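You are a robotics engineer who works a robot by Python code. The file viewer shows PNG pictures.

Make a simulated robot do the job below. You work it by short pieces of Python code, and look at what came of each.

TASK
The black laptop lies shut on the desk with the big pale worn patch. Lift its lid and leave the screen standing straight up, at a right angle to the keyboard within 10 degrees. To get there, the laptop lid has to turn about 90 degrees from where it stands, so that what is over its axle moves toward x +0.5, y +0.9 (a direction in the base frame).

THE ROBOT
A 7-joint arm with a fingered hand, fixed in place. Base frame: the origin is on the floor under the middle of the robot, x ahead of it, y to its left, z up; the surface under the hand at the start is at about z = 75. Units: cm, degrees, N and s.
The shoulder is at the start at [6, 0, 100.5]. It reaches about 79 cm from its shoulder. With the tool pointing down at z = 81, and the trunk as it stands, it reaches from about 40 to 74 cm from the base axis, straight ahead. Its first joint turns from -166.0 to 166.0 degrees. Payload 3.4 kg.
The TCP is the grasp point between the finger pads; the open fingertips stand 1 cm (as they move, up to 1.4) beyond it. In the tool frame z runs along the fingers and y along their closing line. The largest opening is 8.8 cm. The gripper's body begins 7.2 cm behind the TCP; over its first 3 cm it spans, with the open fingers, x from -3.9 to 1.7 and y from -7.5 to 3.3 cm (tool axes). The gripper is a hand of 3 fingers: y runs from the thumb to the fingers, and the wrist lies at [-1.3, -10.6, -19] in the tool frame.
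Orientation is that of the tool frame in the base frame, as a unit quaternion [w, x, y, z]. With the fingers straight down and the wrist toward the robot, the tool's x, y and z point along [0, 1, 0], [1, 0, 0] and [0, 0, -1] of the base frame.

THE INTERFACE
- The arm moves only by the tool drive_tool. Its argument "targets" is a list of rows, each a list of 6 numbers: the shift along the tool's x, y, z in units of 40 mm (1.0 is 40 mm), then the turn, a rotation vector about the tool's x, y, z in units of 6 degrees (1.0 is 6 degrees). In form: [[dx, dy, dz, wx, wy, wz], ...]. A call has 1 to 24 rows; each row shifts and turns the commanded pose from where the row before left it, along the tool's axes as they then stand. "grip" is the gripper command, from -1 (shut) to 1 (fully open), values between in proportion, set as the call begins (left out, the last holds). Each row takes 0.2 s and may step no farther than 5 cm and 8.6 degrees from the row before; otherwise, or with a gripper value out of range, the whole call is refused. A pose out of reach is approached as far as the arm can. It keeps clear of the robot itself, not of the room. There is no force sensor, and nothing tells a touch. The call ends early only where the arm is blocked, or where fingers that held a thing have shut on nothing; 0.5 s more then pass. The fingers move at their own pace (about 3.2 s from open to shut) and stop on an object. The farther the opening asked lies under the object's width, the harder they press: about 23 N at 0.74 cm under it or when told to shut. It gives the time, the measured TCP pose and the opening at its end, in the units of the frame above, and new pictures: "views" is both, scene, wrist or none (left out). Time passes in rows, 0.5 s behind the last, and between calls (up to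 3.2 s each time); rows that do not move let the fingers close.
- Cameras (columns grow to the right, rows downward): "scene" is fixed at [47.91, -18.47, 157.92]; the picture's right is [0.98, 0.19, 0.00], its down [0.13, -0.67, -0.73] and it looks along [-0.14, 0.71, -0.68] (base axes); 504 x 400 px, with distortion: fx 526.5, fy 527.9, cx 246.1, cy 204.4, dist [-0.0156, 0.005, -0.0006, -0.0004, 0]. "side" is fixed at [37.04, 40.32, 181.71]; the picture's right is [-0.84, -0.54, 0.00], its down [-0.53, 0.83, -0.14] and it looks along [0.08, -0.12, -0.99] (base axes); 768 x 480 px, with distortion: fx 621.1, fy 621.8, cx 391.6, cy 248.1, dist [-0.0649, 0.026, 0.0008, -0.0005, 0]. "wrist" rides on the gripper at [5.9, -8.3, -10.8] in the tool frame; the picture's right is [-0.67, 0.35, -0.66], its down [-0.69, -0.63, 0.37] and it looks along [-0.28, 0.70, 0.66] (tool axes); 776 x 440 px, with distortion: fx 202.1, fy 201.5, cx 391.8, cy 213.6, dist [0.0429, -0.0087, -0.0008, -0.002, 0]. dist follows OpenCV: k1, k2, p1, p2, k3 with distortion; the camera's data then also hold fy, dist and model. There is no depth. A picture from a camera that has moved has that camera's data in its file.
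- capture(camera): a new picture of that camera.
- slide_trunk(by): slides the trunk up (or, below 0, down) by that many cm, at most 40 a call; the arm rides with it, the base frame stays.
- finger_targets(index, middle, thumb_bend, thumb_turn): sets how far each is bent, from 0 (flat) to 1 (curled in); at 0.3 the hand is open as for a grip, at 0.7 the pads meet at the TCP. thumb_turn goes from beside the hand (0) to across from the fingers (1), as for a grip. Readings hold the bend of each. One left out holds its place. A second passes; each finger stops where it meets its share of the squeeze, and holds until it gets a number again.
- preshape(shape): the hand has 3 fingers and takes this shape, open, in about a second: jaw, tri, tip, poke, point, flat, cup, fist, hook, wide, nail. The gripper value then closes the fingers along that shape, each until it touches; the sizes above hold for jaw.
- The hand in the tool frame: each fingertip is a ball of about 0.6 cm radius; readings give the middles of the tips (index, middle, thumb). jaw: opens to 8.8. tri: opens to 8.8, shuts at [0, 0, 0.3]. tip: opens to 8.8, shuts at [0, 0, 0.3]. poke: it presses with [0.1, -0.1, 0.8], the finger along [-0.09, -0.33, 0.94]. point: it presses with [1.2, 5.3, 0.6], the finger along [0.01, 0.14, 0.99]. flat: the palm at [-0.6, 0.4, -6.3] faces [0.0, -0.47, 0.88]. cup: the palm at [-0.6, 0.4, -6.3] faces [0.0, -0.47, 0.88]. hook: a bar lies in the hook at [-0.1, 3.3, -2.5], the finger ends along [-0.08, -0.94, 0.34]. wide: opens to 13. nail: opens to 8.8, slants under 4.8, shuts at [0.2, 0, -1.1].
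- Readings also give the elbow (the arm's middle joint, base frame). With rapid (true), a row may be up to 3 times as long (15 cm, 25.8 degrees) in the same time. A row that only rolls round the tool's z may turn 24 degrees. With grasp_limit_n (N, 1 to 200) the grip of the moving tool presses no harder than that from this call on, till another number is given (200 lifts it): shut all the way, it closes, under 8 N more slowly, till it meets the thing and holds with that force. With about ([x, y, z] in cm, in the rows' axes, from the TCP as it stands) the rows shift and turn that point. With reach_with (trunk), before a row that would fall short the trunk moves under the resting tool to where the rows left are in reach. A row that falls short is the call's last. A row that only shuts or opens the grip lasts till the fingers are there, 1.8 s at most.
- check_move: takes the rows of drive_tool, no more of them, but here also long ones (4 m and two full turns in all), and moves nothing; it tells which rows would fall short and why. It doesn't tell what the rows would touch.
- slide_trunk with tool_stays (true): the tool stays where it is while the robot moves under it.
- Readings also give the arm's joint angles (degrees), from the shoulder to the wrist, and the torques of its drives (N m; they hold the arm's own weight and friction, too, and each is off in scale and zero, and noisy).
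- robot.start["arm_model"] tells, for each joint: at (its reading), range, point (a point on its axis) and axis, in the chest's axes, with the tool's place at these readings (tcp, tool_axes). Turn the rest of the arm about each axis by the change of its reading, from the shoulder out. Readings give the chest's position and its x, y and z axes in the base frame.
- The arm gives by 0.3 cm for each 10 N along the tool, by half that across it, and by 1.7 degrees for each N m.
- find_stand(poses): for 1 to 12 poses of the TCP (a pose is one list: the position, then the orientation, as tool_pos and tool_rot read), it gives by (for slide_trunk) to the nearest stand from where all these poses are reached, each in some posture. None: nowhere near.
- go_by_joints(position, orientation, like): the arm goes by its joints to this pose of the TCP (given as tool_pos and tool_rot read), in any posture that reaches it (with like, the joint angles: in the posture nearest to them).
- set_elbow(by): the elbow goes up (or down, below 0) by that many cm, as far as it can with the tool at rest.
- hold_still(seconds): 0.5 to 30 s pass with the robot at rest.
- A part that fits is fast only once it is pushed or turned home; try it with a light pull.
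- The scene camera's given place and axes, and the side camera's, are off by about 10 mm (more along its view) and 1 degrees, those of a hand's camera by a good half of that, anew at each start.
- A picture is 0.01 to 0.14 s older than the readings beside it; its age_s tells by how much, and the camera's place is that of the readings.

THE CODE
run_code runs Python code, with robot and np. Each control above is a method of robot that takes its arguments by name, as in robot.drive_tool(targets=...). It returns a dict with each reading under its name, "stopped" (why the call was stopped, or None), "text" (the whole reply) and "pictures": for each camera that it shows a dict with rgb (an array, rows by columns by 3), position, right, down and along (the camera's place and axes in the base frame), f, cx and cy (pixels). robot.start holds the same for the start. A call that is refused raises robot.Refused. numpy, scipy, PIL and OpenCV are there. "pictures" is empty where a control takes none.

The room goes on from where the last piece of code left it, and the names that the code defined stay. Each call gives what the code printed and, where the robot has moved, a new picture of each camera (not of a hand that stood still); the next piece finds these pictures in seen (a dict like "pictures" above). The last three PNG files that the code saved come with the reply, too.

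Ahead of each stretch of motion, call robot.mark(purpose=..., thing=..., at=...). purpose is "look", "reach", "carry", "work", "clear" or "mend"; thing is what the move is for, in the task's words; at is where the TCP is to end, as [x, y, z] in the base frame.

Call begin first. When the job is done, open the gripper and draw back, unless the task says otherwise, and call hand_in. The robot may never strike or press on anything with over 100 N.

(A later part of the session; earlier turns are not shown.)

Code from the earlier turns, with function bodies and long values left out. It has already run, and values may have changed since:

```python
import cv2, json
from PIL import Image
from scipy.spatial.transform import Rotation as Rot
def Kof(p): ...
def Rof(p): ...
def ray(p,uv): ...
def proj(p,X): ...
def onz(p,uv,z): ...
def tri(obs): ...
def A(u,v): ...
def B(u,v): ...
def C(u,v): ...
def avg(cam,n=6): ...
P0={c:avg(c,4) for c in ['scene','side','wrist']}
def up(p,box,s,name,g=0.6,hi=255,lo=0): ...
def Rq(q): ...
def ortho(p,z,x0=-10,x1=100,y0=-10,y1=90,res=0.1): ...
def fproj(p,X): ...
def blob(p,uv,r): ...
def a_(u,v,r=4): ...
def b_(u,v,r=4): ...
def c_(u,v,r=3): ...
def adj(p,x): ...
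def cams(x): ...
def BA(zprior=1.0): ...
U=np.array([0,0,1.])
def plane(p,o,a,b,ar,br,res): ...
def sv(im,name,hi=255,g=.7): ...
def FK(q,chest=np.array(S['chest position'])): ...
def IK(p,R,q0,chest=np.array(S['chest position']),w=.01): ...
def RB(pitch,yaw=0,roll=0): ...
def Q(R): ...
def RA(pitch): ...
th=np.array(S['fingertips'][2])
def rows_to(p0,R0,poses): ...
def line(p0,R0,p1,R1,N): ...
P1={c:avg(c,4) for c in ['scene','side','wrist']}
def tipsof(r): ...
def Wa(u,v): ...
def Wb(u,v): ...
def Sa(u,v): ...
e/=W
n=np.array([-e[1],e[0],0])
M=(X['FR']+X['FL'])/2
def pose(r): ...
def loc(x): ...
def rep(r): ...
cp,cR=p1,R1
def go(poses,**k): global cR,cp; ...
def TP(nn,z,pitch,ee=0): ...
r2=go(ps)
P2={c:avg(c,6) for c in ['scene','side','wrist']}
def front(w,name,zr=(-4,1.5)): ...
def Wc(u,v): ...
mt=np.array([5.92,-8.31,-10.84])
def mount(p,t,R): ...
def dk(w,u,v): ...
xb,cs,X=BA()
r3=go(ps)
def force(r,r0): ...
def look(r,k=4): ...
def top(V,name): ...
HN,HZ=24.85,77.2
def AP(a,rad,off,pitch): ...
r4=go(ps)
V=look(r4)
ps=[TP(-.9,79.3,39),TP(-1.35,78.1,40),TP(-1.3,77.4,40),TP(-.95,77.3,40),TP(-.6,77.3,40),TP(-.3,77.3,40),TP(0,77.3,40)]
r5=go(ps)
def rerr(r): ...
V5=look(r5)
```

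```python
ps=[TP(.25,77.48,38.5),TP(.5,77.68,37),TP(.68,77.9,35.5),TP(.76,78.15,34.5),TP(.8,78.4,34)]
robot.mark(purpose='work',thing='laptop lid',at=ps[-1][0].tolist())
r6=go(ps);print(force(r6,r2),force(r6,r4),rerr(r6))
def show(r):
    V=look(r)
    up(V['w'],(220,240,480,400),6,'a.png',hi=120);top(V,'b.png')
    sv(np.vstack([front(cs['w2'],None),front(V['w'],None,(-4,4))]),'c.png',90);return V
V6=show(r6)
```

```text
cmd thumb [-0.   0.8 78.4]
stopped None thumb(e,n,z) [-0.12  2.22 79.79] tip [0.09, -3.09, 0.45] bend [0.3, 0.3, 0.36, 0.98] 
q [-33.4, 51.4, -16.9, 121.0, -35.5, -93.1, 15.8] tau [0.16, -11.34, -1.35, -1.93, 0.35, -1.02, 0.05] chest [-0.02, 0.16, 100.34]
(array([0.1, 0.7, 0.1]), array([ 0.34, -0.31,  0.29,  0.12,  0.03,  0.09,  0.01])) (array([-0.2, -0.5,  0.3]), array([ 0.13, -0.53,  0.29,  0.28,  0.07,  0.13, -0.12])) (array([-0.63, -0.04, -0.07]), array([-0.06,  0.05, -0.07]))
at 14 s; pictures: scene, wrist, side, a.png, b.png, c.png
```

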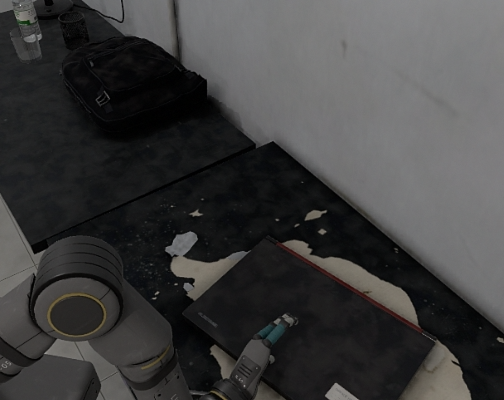

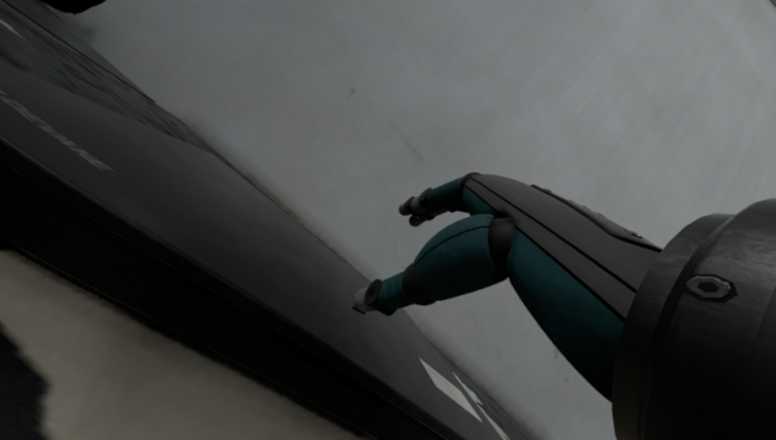

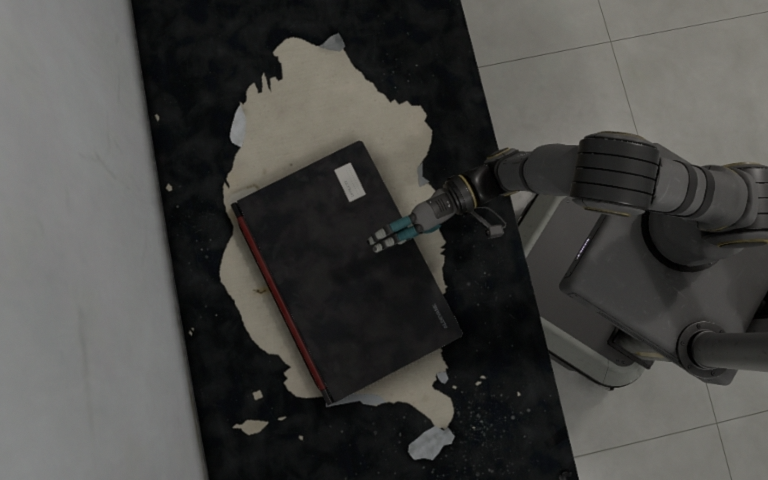

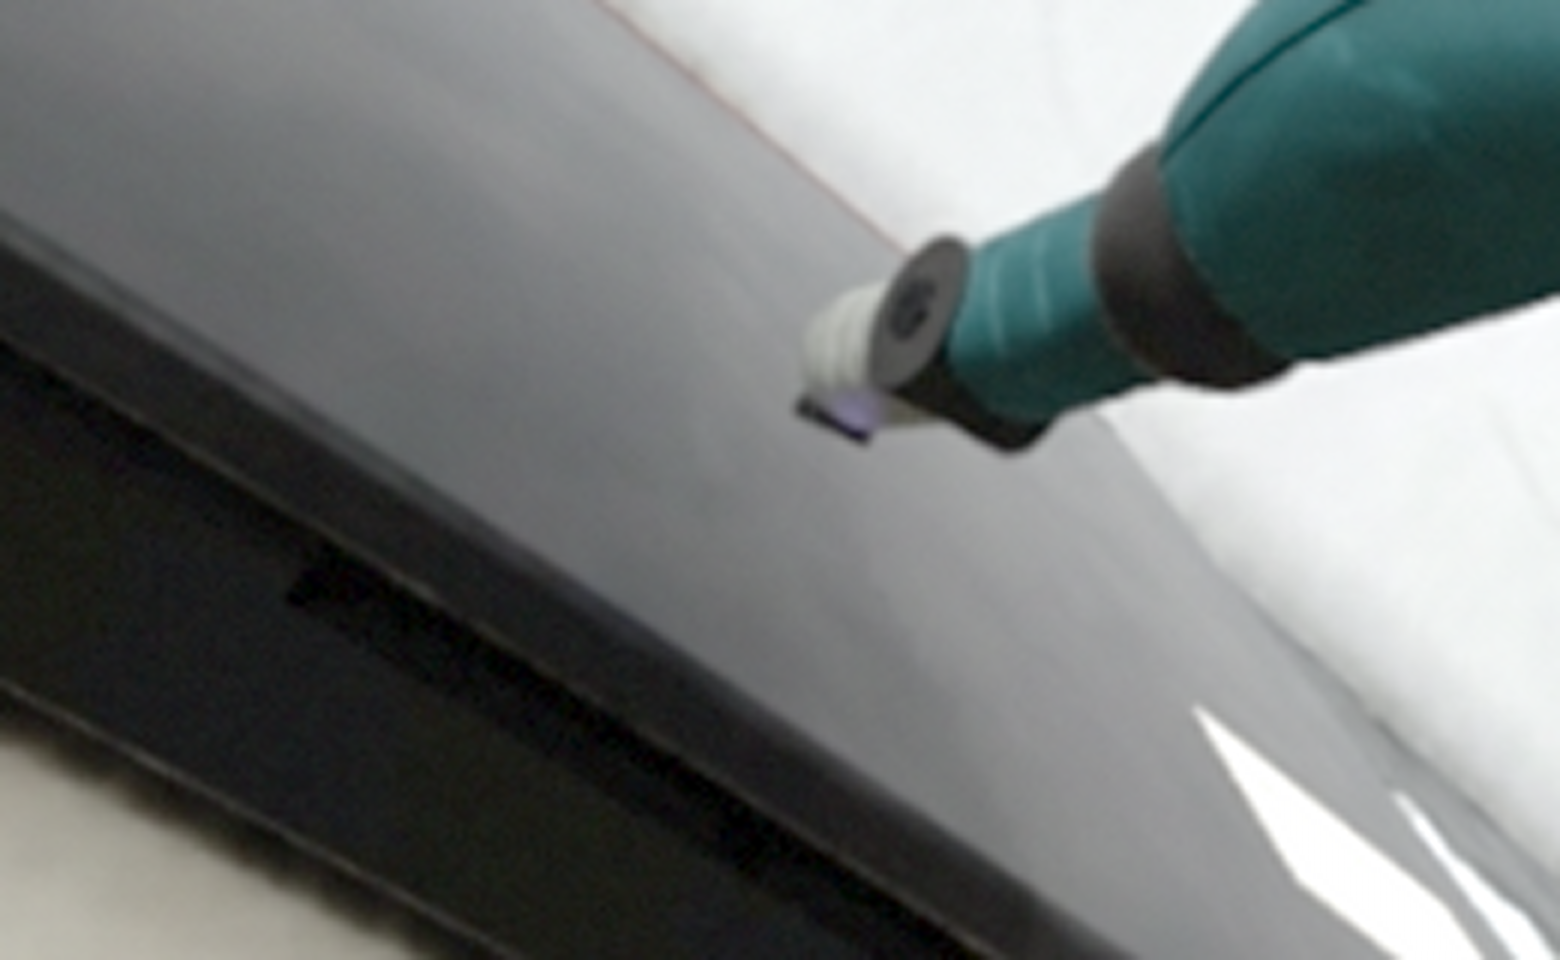

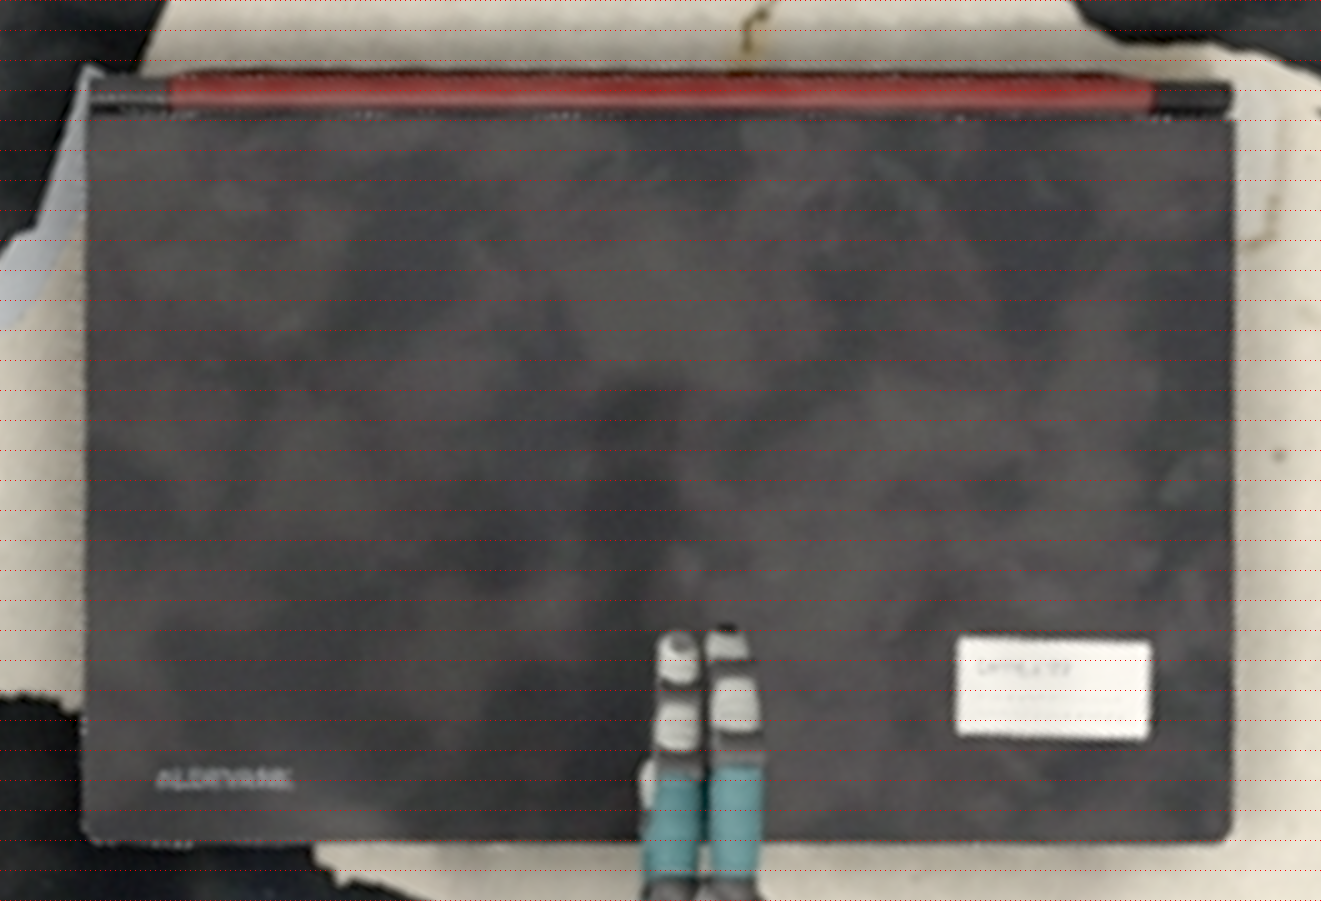

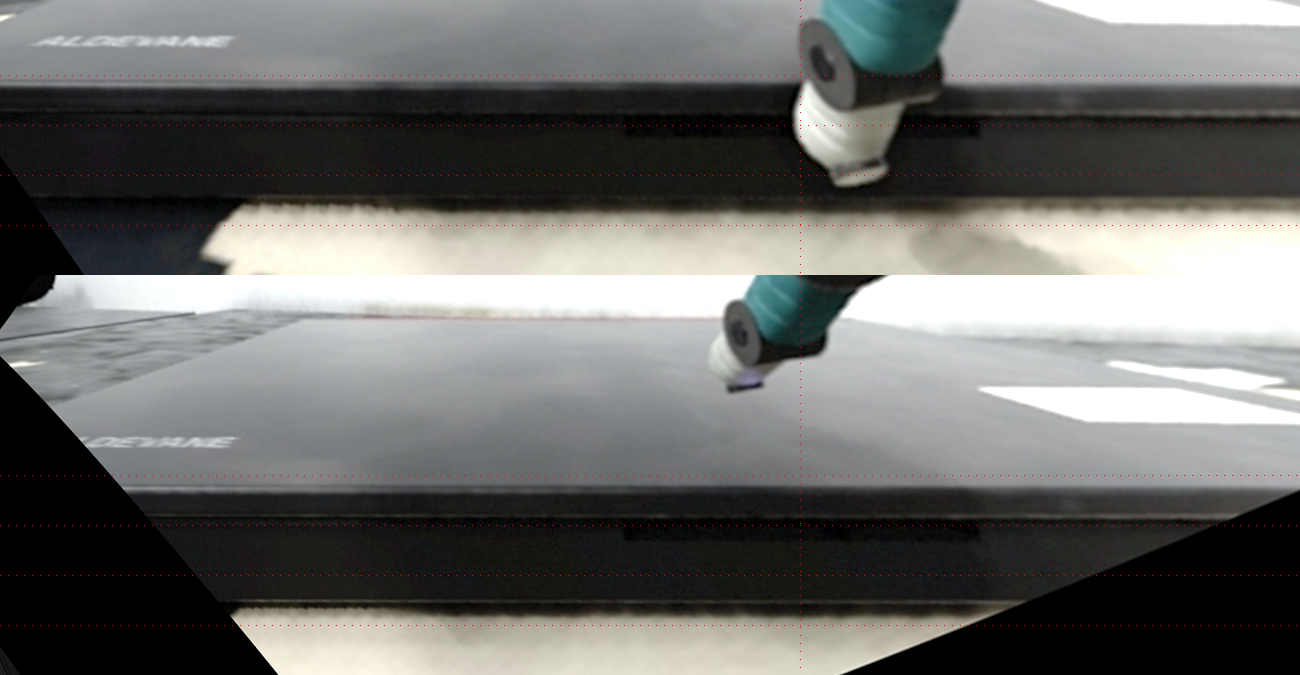

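```python
print(r5['clock'],r6['clock'],r5['gripper_width'],r6['gripper_width'],r4['gripper_width'],r3['gripper_width'])
print(r6['text'])
V7=look(r6,12)
def shift(V):
    out=[]
    for box in [((-20,-8),(20,27)),((8,20),(20,27)),((8,18),(2,8))]:
        a=plane(cs['side'],M,e,n,*box,(.05,.05)).mean(2);b=plane(V['side'],M,e,n,*box,(.05,.05)).mean(2)
        w=np.eye(2,3,dtype=np.float32);_,w=cv2.findTransformECC(a,b,w,cv2.MOTION_TRANSLATION);out.append((w[:,2]*[.05,-.05]).round(3))
    return out
print(shift(V5),shift(V7))
Image.fromarray(np.hstack([up(P0['wrist'],(332,305,382,365),10,None,hi=140),up(P1['wrist'],(332,305,382,365),10,None,hi=140),up(V5['w'],(332,310,382,370),10,None,hi=140)])).save('a.png')
up(V7['w'],(320,180,460,360),7,'b.png',hi=140)
sv(plane(V7['w'],M-.15*n,e,U,(-8,4),(-3,.5),(.008,.008)),'c.png',40)
print(robot.check_move(targets=[[0,0,0,0,0,0]])['text'],tipsof(r6))
```

```text
12.6 14.3 8.79 8.27 8.75 8.8
clock: 14.3
tool_pos: [44.99, 27.79, 82.59]
tool_rot: [0.12, 0.228, 0.856, 0.449]
gripper_width: 8.27
shape: jaw
bend: [0.3, 0.3, 0.36, 0.98]
fingertips: [[0.56, 4.87, 0.2], [-0.87, 4.98, 0.32], [0.09, -3.09, 0.45]]
joint angles: [-33.4, 51.4, -16.9, 121.0, -35.5, -93.1, 15.8]
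joint torques: [0.16, -11.34, -1.35, -1.93, 0.35, -1.02, 0.05]
elbow: [25.34, 11.61, 113.99]
joints allow a turn about the tool's z of: [140.0, -240.0]
trunk travel left (down, up): [-47.8, 11.2]
chest position: [-0.02, 0.16, 100.34]
chest axes: [[1.0, 0.0004, 0.0], [-0.0004, 1.0, -0.0013], [0.0, 0.0013, 1.0]]
[array([-0.006, -0.007]), array([-0.001,  0.   ]), array([0.013, 0.004])] [array([-0.001,  0.025]), array([-0.002,  0.02 ]), array([0.012, 0.042])]
every row is in reach
fingertips at the last pose, as now bent (base frame): [[46.0, 30.5, 86.6], [47.3, 29.9, 86.6], [44.3, 26.6, 79.8]] [[45.96142784 30.61328514 86.48305651]
 [47.28195397 30.04138697 86.50636358]
 [44.22385958 26.63187666 79.79170066]]
at 14 s; pictures: scene, wrist, side, a.png, b.png, c.png
```

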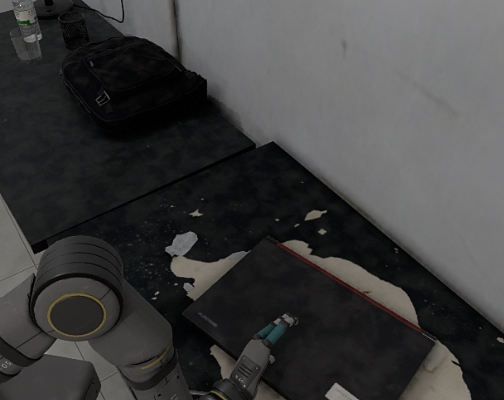

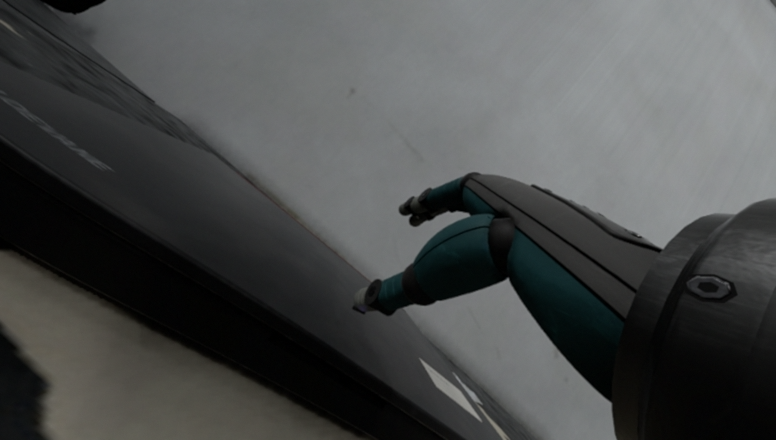

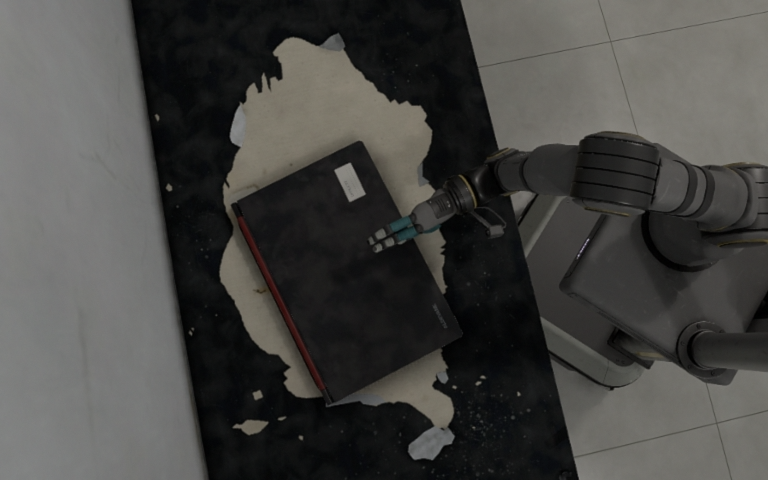

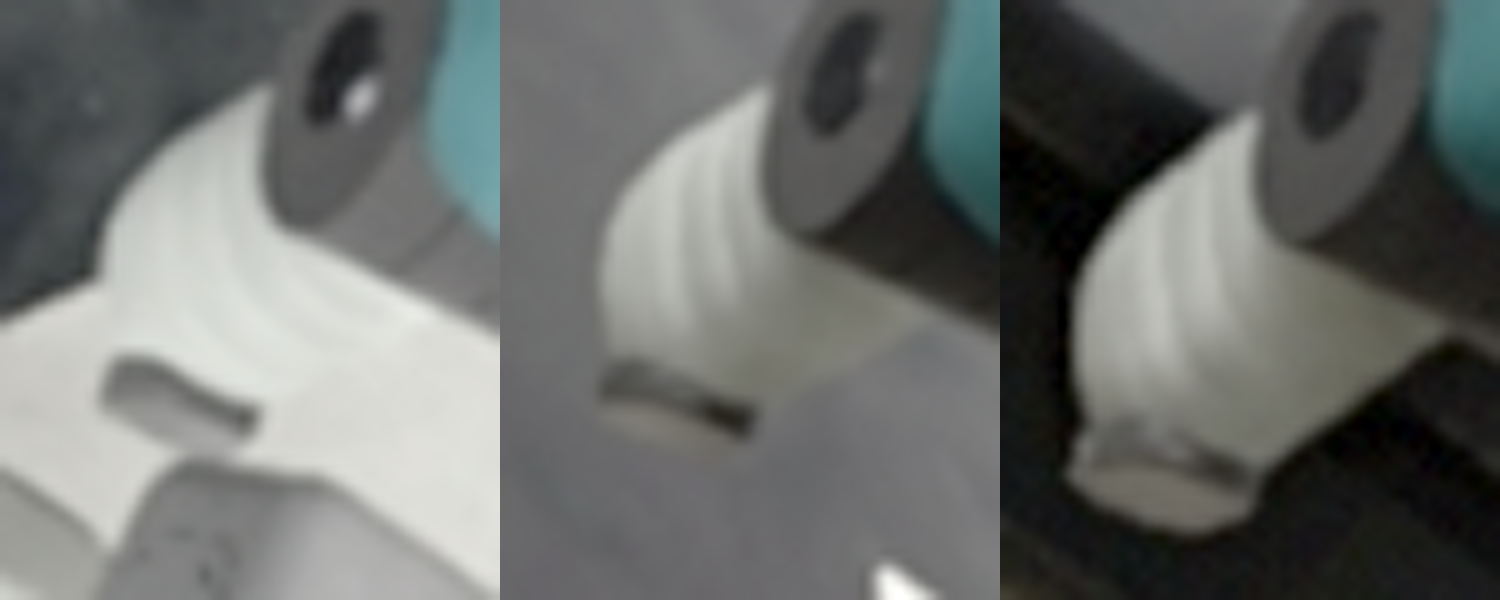

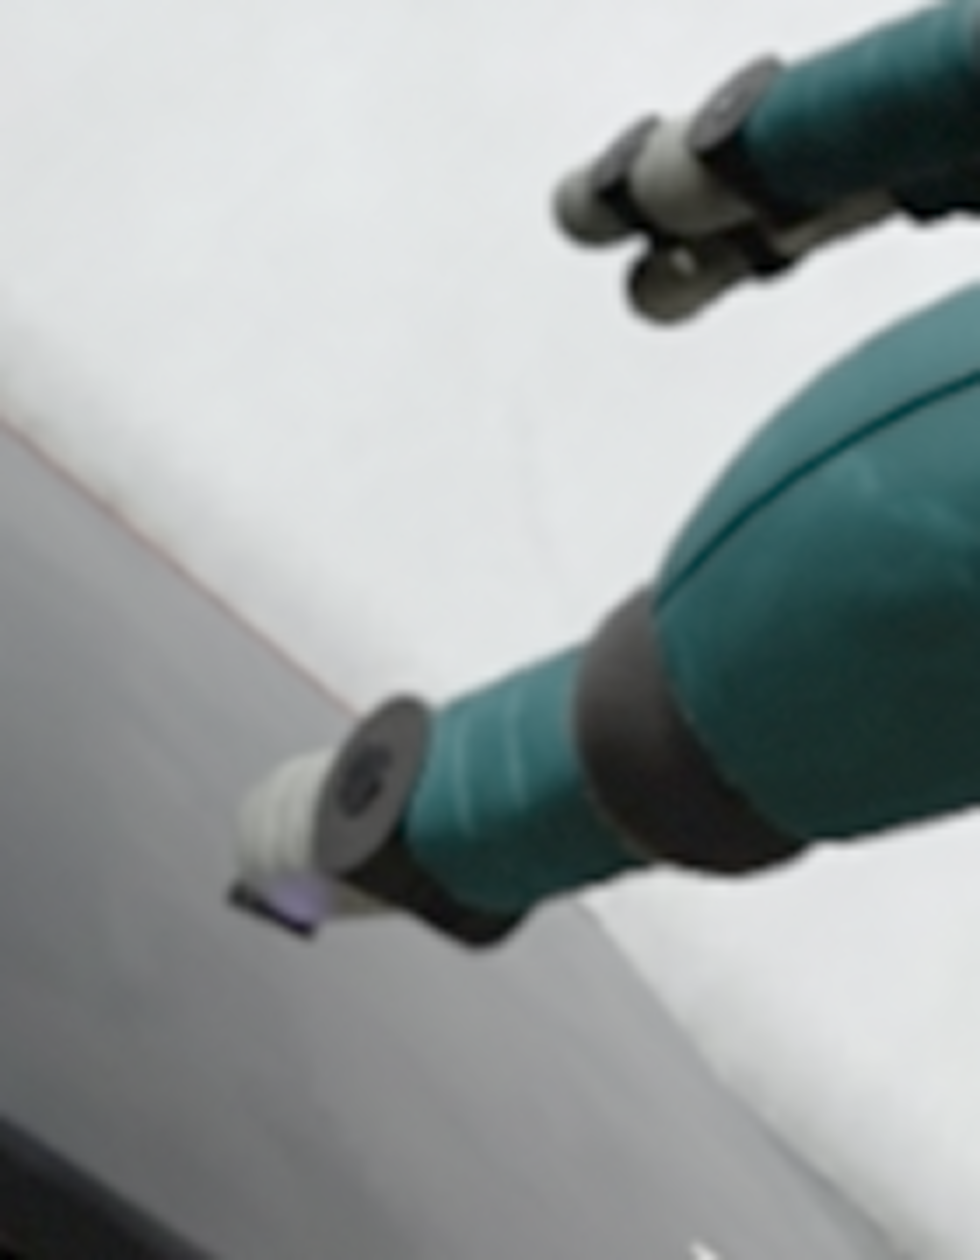

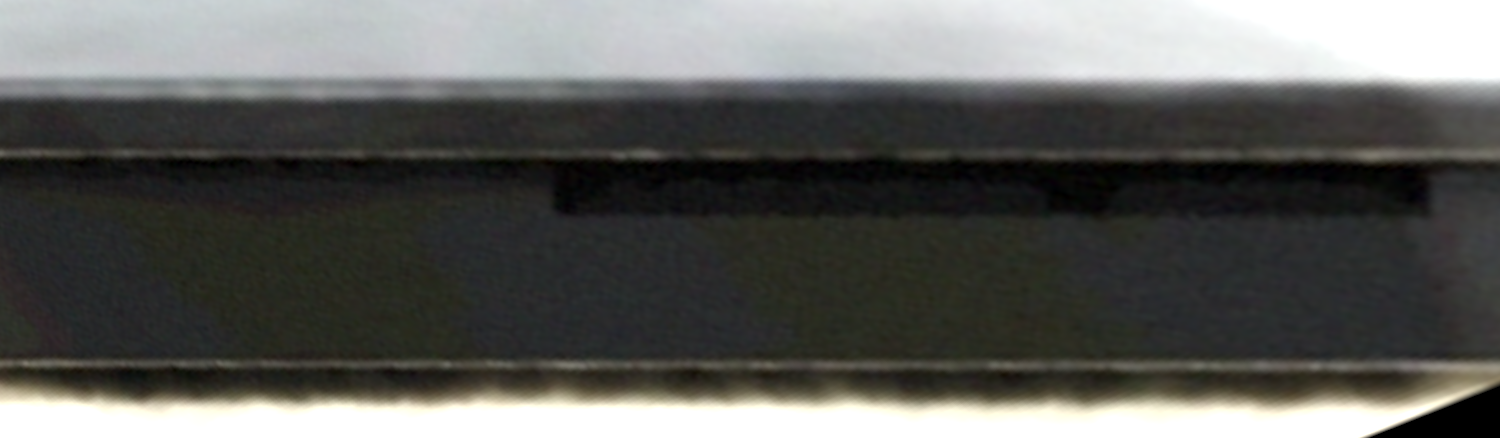

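```python
from scipy.ndimage import gaussian_filter1d as gf
views={'w1':cs['w1'],'w2':cs['w2'],'r4':V['w'],'r5':V5['w'],'r7':V7['w']}
rows=[];ims=[]
for k,w in views.items():
    zz=np.arange(.5,-3,-.01)
    im=plane(w,M-.15*n,e,U,(-6.5,-1),(-3,.5),(.02,.01));ims.append(im);im=im.mean(2)
    a=im[:,:120].mean(1);b=im[:,165:].mean(1)
    def pk(s,lo,hi): m=(zz>lo)&(zz<hi); return zz[m][np.argmax(s[m])]
    seam=pk(-gf(a,4,order=2),-.95,-.55);bot=pk(-gf(a,4,order=2),seam-1.8,seam-1.35);nb=pk(gf(b-a,4,order=1),seam-.7,seam-.2);tp=pk(-gf(a,3,order=1),seam+.3,seam+.8)
    c=loc(w['position']);sl=lambda z:(c[2]-77.8-z)/(-.15-c[1])
    print(k,c.round(2),np.round([tp,seam,nb,bot],2),np.round([sl(seam),sl(bot)],2));rows.append([sl(nb),nb-seam,sl(bot),bot-seam])
rows=np.array(rows);print(np.polyfit(rows[:,0],rows[:,1],1),np.polyfit(rows[:,2],rows[:,3],1))
sv(np.hstack(ims),'a.png',50)
```

```text
w1 [ -6.42 -13.96  90.09] [-0.19 -0.64 -1.07 -2.22] [0.94 1.05]
w2 [ -6.01 -11.25  82.56] [-0.06 -0.64 -1.17 -2.33] [0.49 0.64]
r4 [ -5.96 -10.18  84.93] [-0.27 -0.73 -1.19 -2.36] [0.78 0.95]
r5 [ -6.08 -10.39  82.23] [-0.14 -0.73 -1.25 -2.43] [0.5  0.67]
r7 [-6.07 -9.74 82.24] [-0.28 -0.72 -1.23 -2.41] [0.54 0.71]
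[ 0.22293201 -0.64503165] [ 0.27573745 -1.87968422]
at 14 s; pictures: a.png
```

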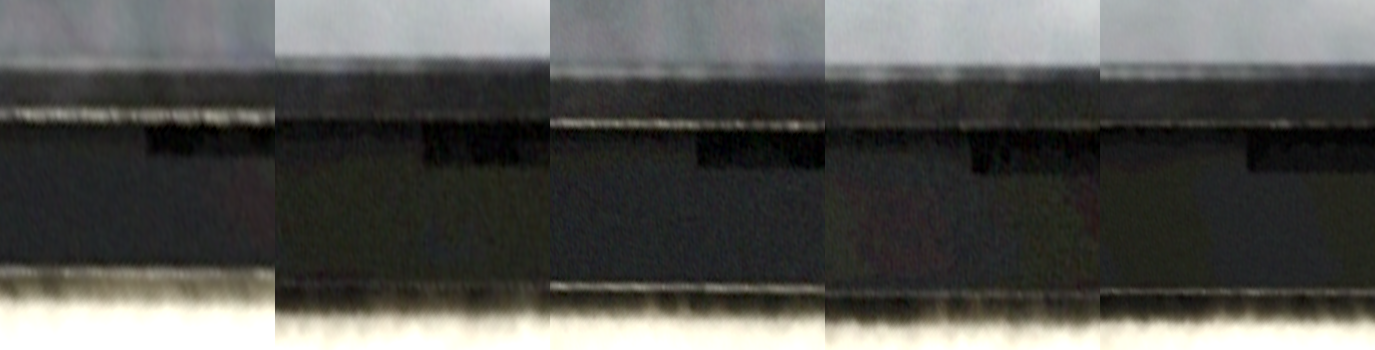

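```python
th=np.array([0,-2.9,.4])
robot.mark(purpose='mend',thing='laptop lid',at=TP(-1.6,76.5,39)[0].tolist())
r7=robot.finger_targets(thumb_bend=0.5);rep(r7);print(r7['fingertips'],rerr(r7))
th=np.array(r7['fingertips'][2])
print(loc(cp+cR@th))
p,R=TP(-1.6,76.5,39);print('cam',p+R@mt,'wrist',p+R@[-1.3,-10.6,-19])
if abs(th[1]+2.9)<.7:
    ps=[TP(.3,79.7,35.5),TP(-1.3,79.1,37),TP(-2,78.0,38.5),TP(-1.95,77.0,39),TP(-1.6,76.5,39)]
    r8=go(ps);print(rerr(r8),force(r8,r2))
    V8=show(r8)
```

```text
stopped None thumb(e,n,z) [-0.24  2.36 80.03] tip [0.25, -2.9, 0.24] bend [0.3, 0.3, 0.53, 0.97] 
q [-33.2, 51.9, -16.7, 120.7, -35.4, -93.8, 15.5] tau [-0.3, -11.33, -1.51, -1.88, 0.25, -1.02, 0.14] chest [-0.02, -0.01, 100.27]
[[0.56, 4.87, 0.2], [-0.87, 4.98, 0.32], [0.25, -2.9, 0.24]] (array([-0.02, -0.14, -0.1 ]), array([-0.02,  0.23, -0.09]))
[-0.22        2.12951386 80.12072453]
cam [31.5464997  15.64709607 79.26851028] wrist [33.94730997  5.30619549 82.62410042]
cmd thumb [ 0.  -1.6 76.5]
stopped None thumb(e,n,z) [ 0.02 -1.42 76.54] tip [0.25, -2.9, 0.24] bend [0.3, 0.3, 0.51, 0.97] 
q [-32.4, 56.1, -19.3, 122.7, -37.9, -95.7, 14.3] tau [-0.58, -10.95, -1.55, -1.71, 0.3, -0.9, 0.13] chest [-0.07, 0.09, 100.45]
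(array([-0.27,  0.05, -0.08]), array([0.02, 0.19, 0.04])) (array([-0.2,  0.8, -0.7]), array([-0.27, -0.27, -0.05,  0.16,  0.07,  0.08,  0.08]))
at 17 s; pictures: scene, wrist, side, a.png, b.png, c.png
```

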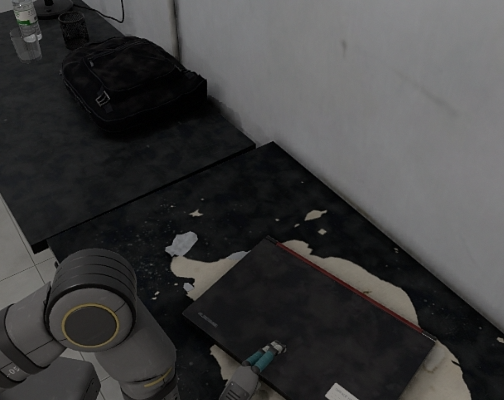

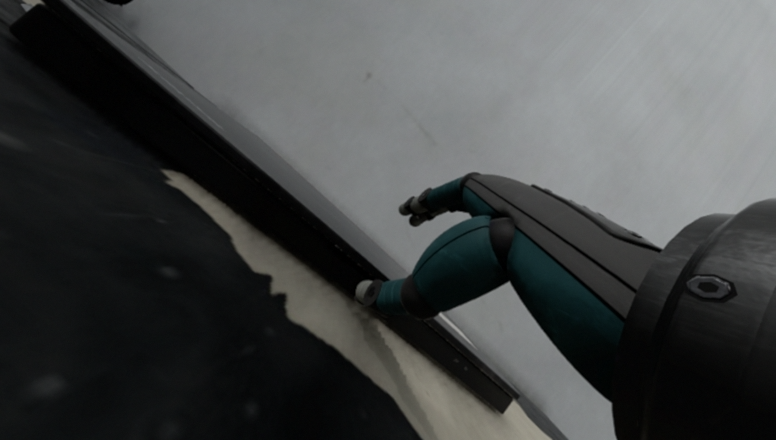

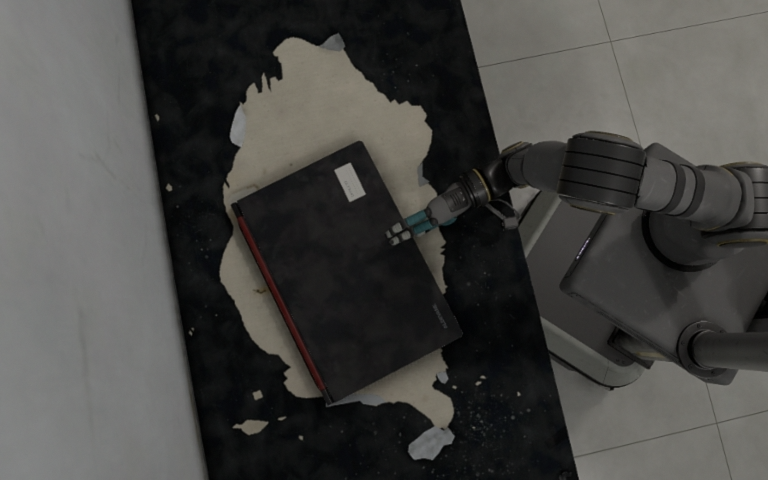

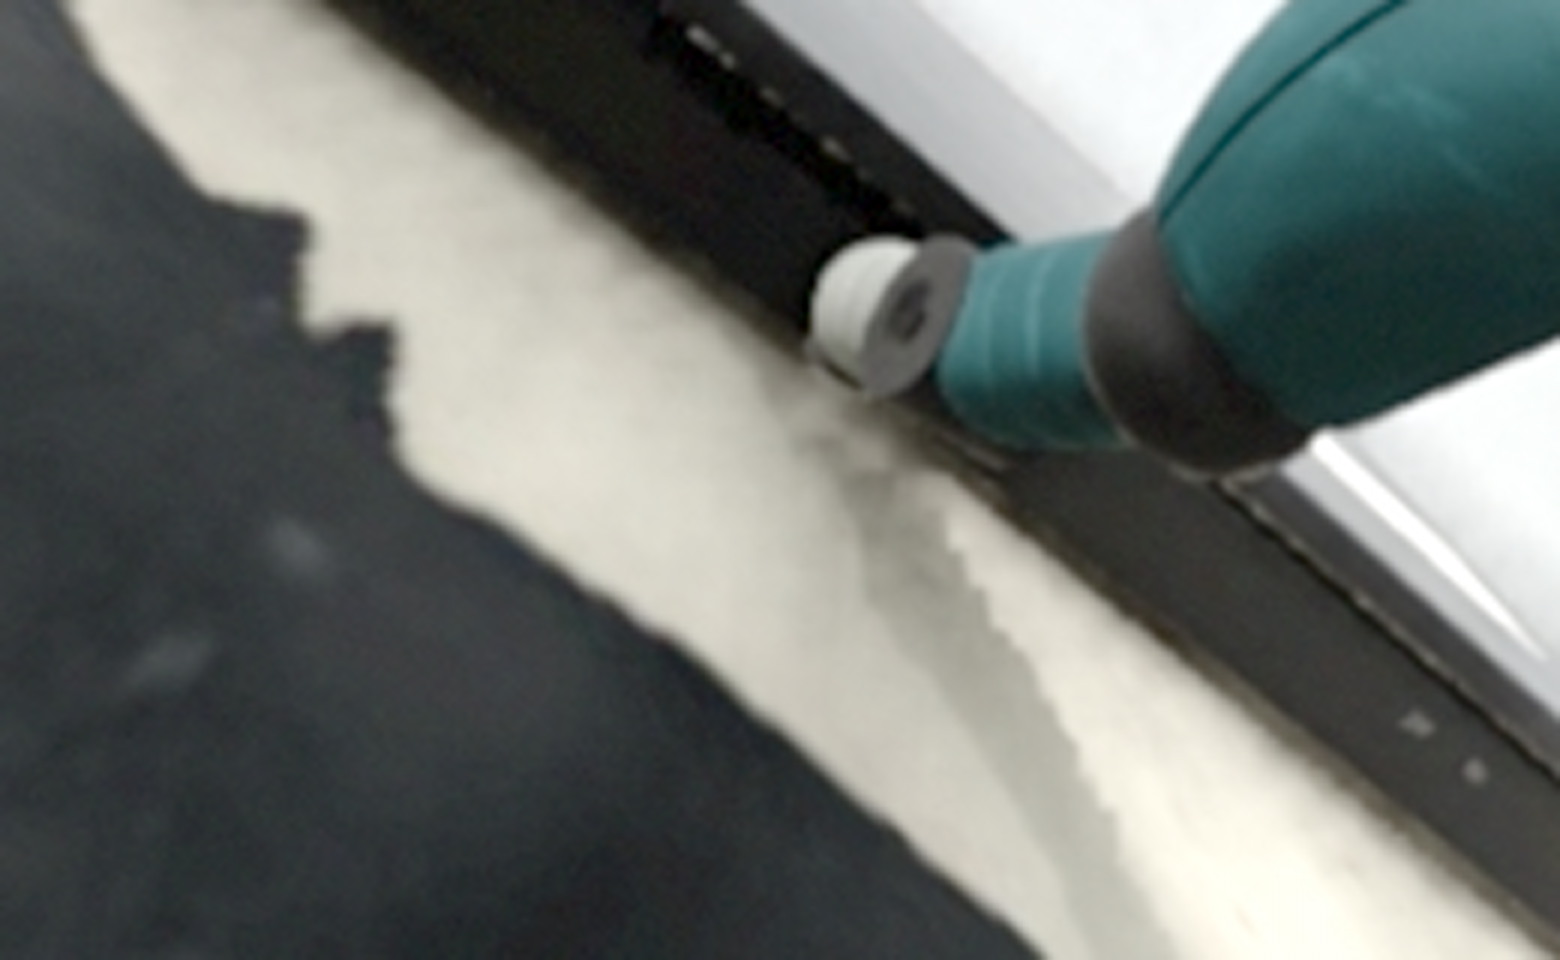

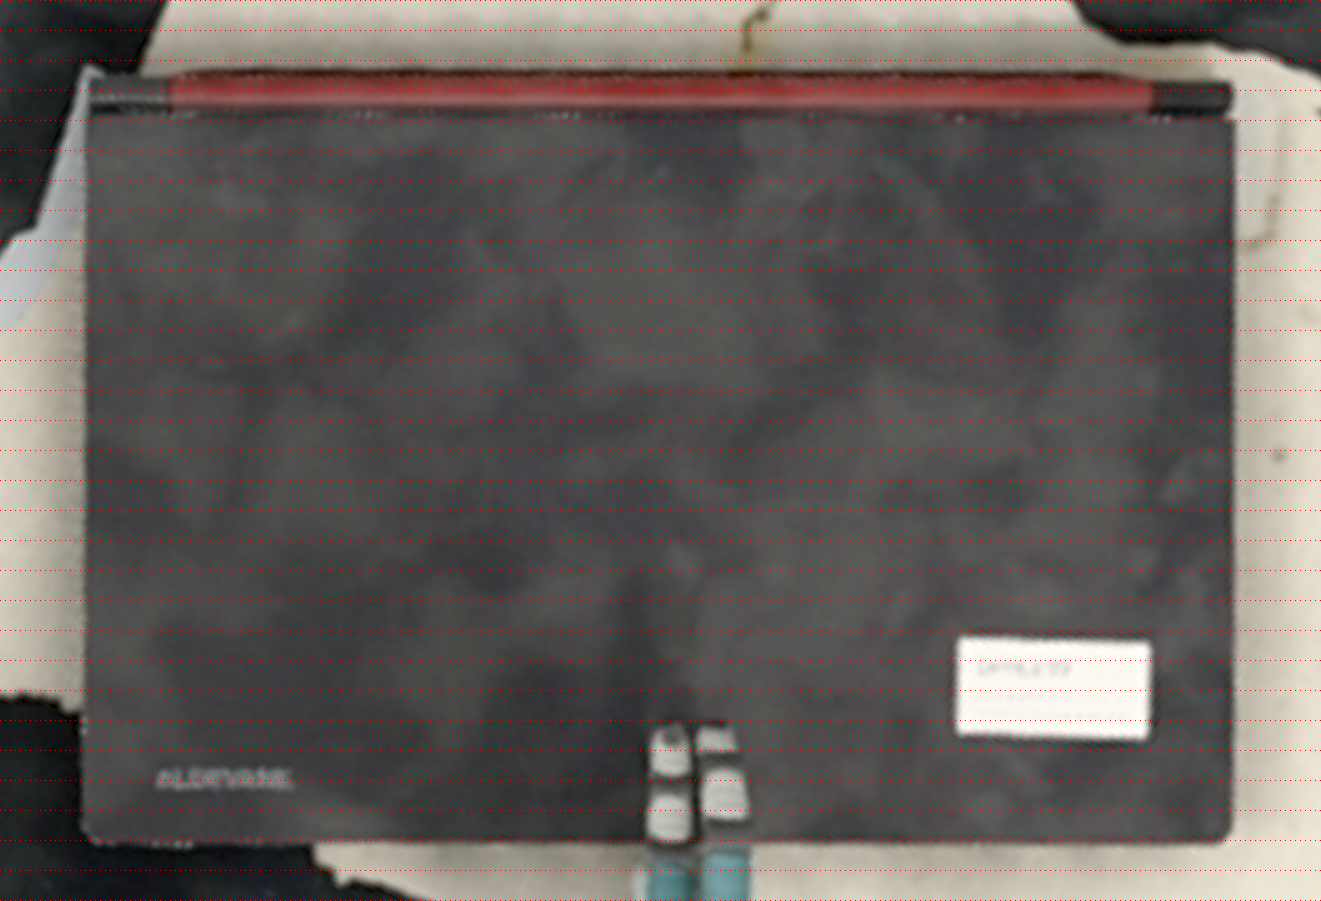

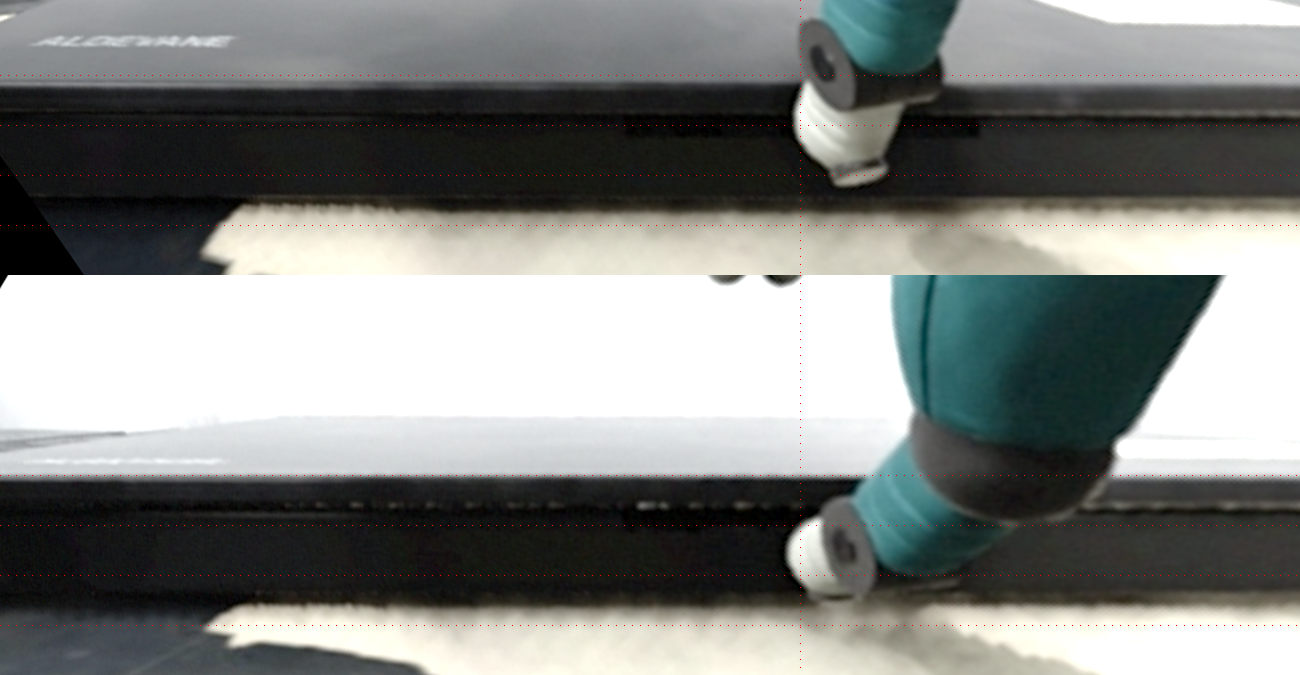

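```python
ps=[TP(-1.1,76.35,39),TP(-.7,76.3,39),TP(-.45,76.35,39),TP(-.3,76.55,39),TP(-.15,76.85,39),TP(-.03,77.2,39),TP(.03,77.6,39),TP(.08,78.1,39)]
robot.mark(purpose='work',thing='laptop lid',at=ps[-1][0].tolist())
r9=go(ps);print(rerr(r9),force(r9,r8))
V9=show(r9);print(shift(V9))
```

```text
cmd thumb [-0.    0.08 78.1 ]
stopped None thumb(e,n,z) [-0.15 -0.16 77.8 ] tip [0.27, -3.22, 0.41] bend [0.3, 0.3, 0.36, 0.97] 
q [-33.5, 52.4, -19.0, 123.1, -37.7, -92.0, 15.6] tau [-0.99, -15.38, -0.54, -3.52, 0.86, -2.86, 0.26] chest [-0.07, 0.06, 100.45]
(array([-0.56,  0.13, -0.13]), array([-0.12, -0.14,  0.04])) (array([-0.9,  1.1,  9.6]), array([ 0.19, -0.04,  0.4 ,  0.32,  0.22, -0.02, -0.07]))
[array([-0.002,  0.029]), array([0.019, 0.018]), array([0.227, 0.039])]
at 19 s; pictures: scene, wrist, side, a.png, b.png, c.png
```

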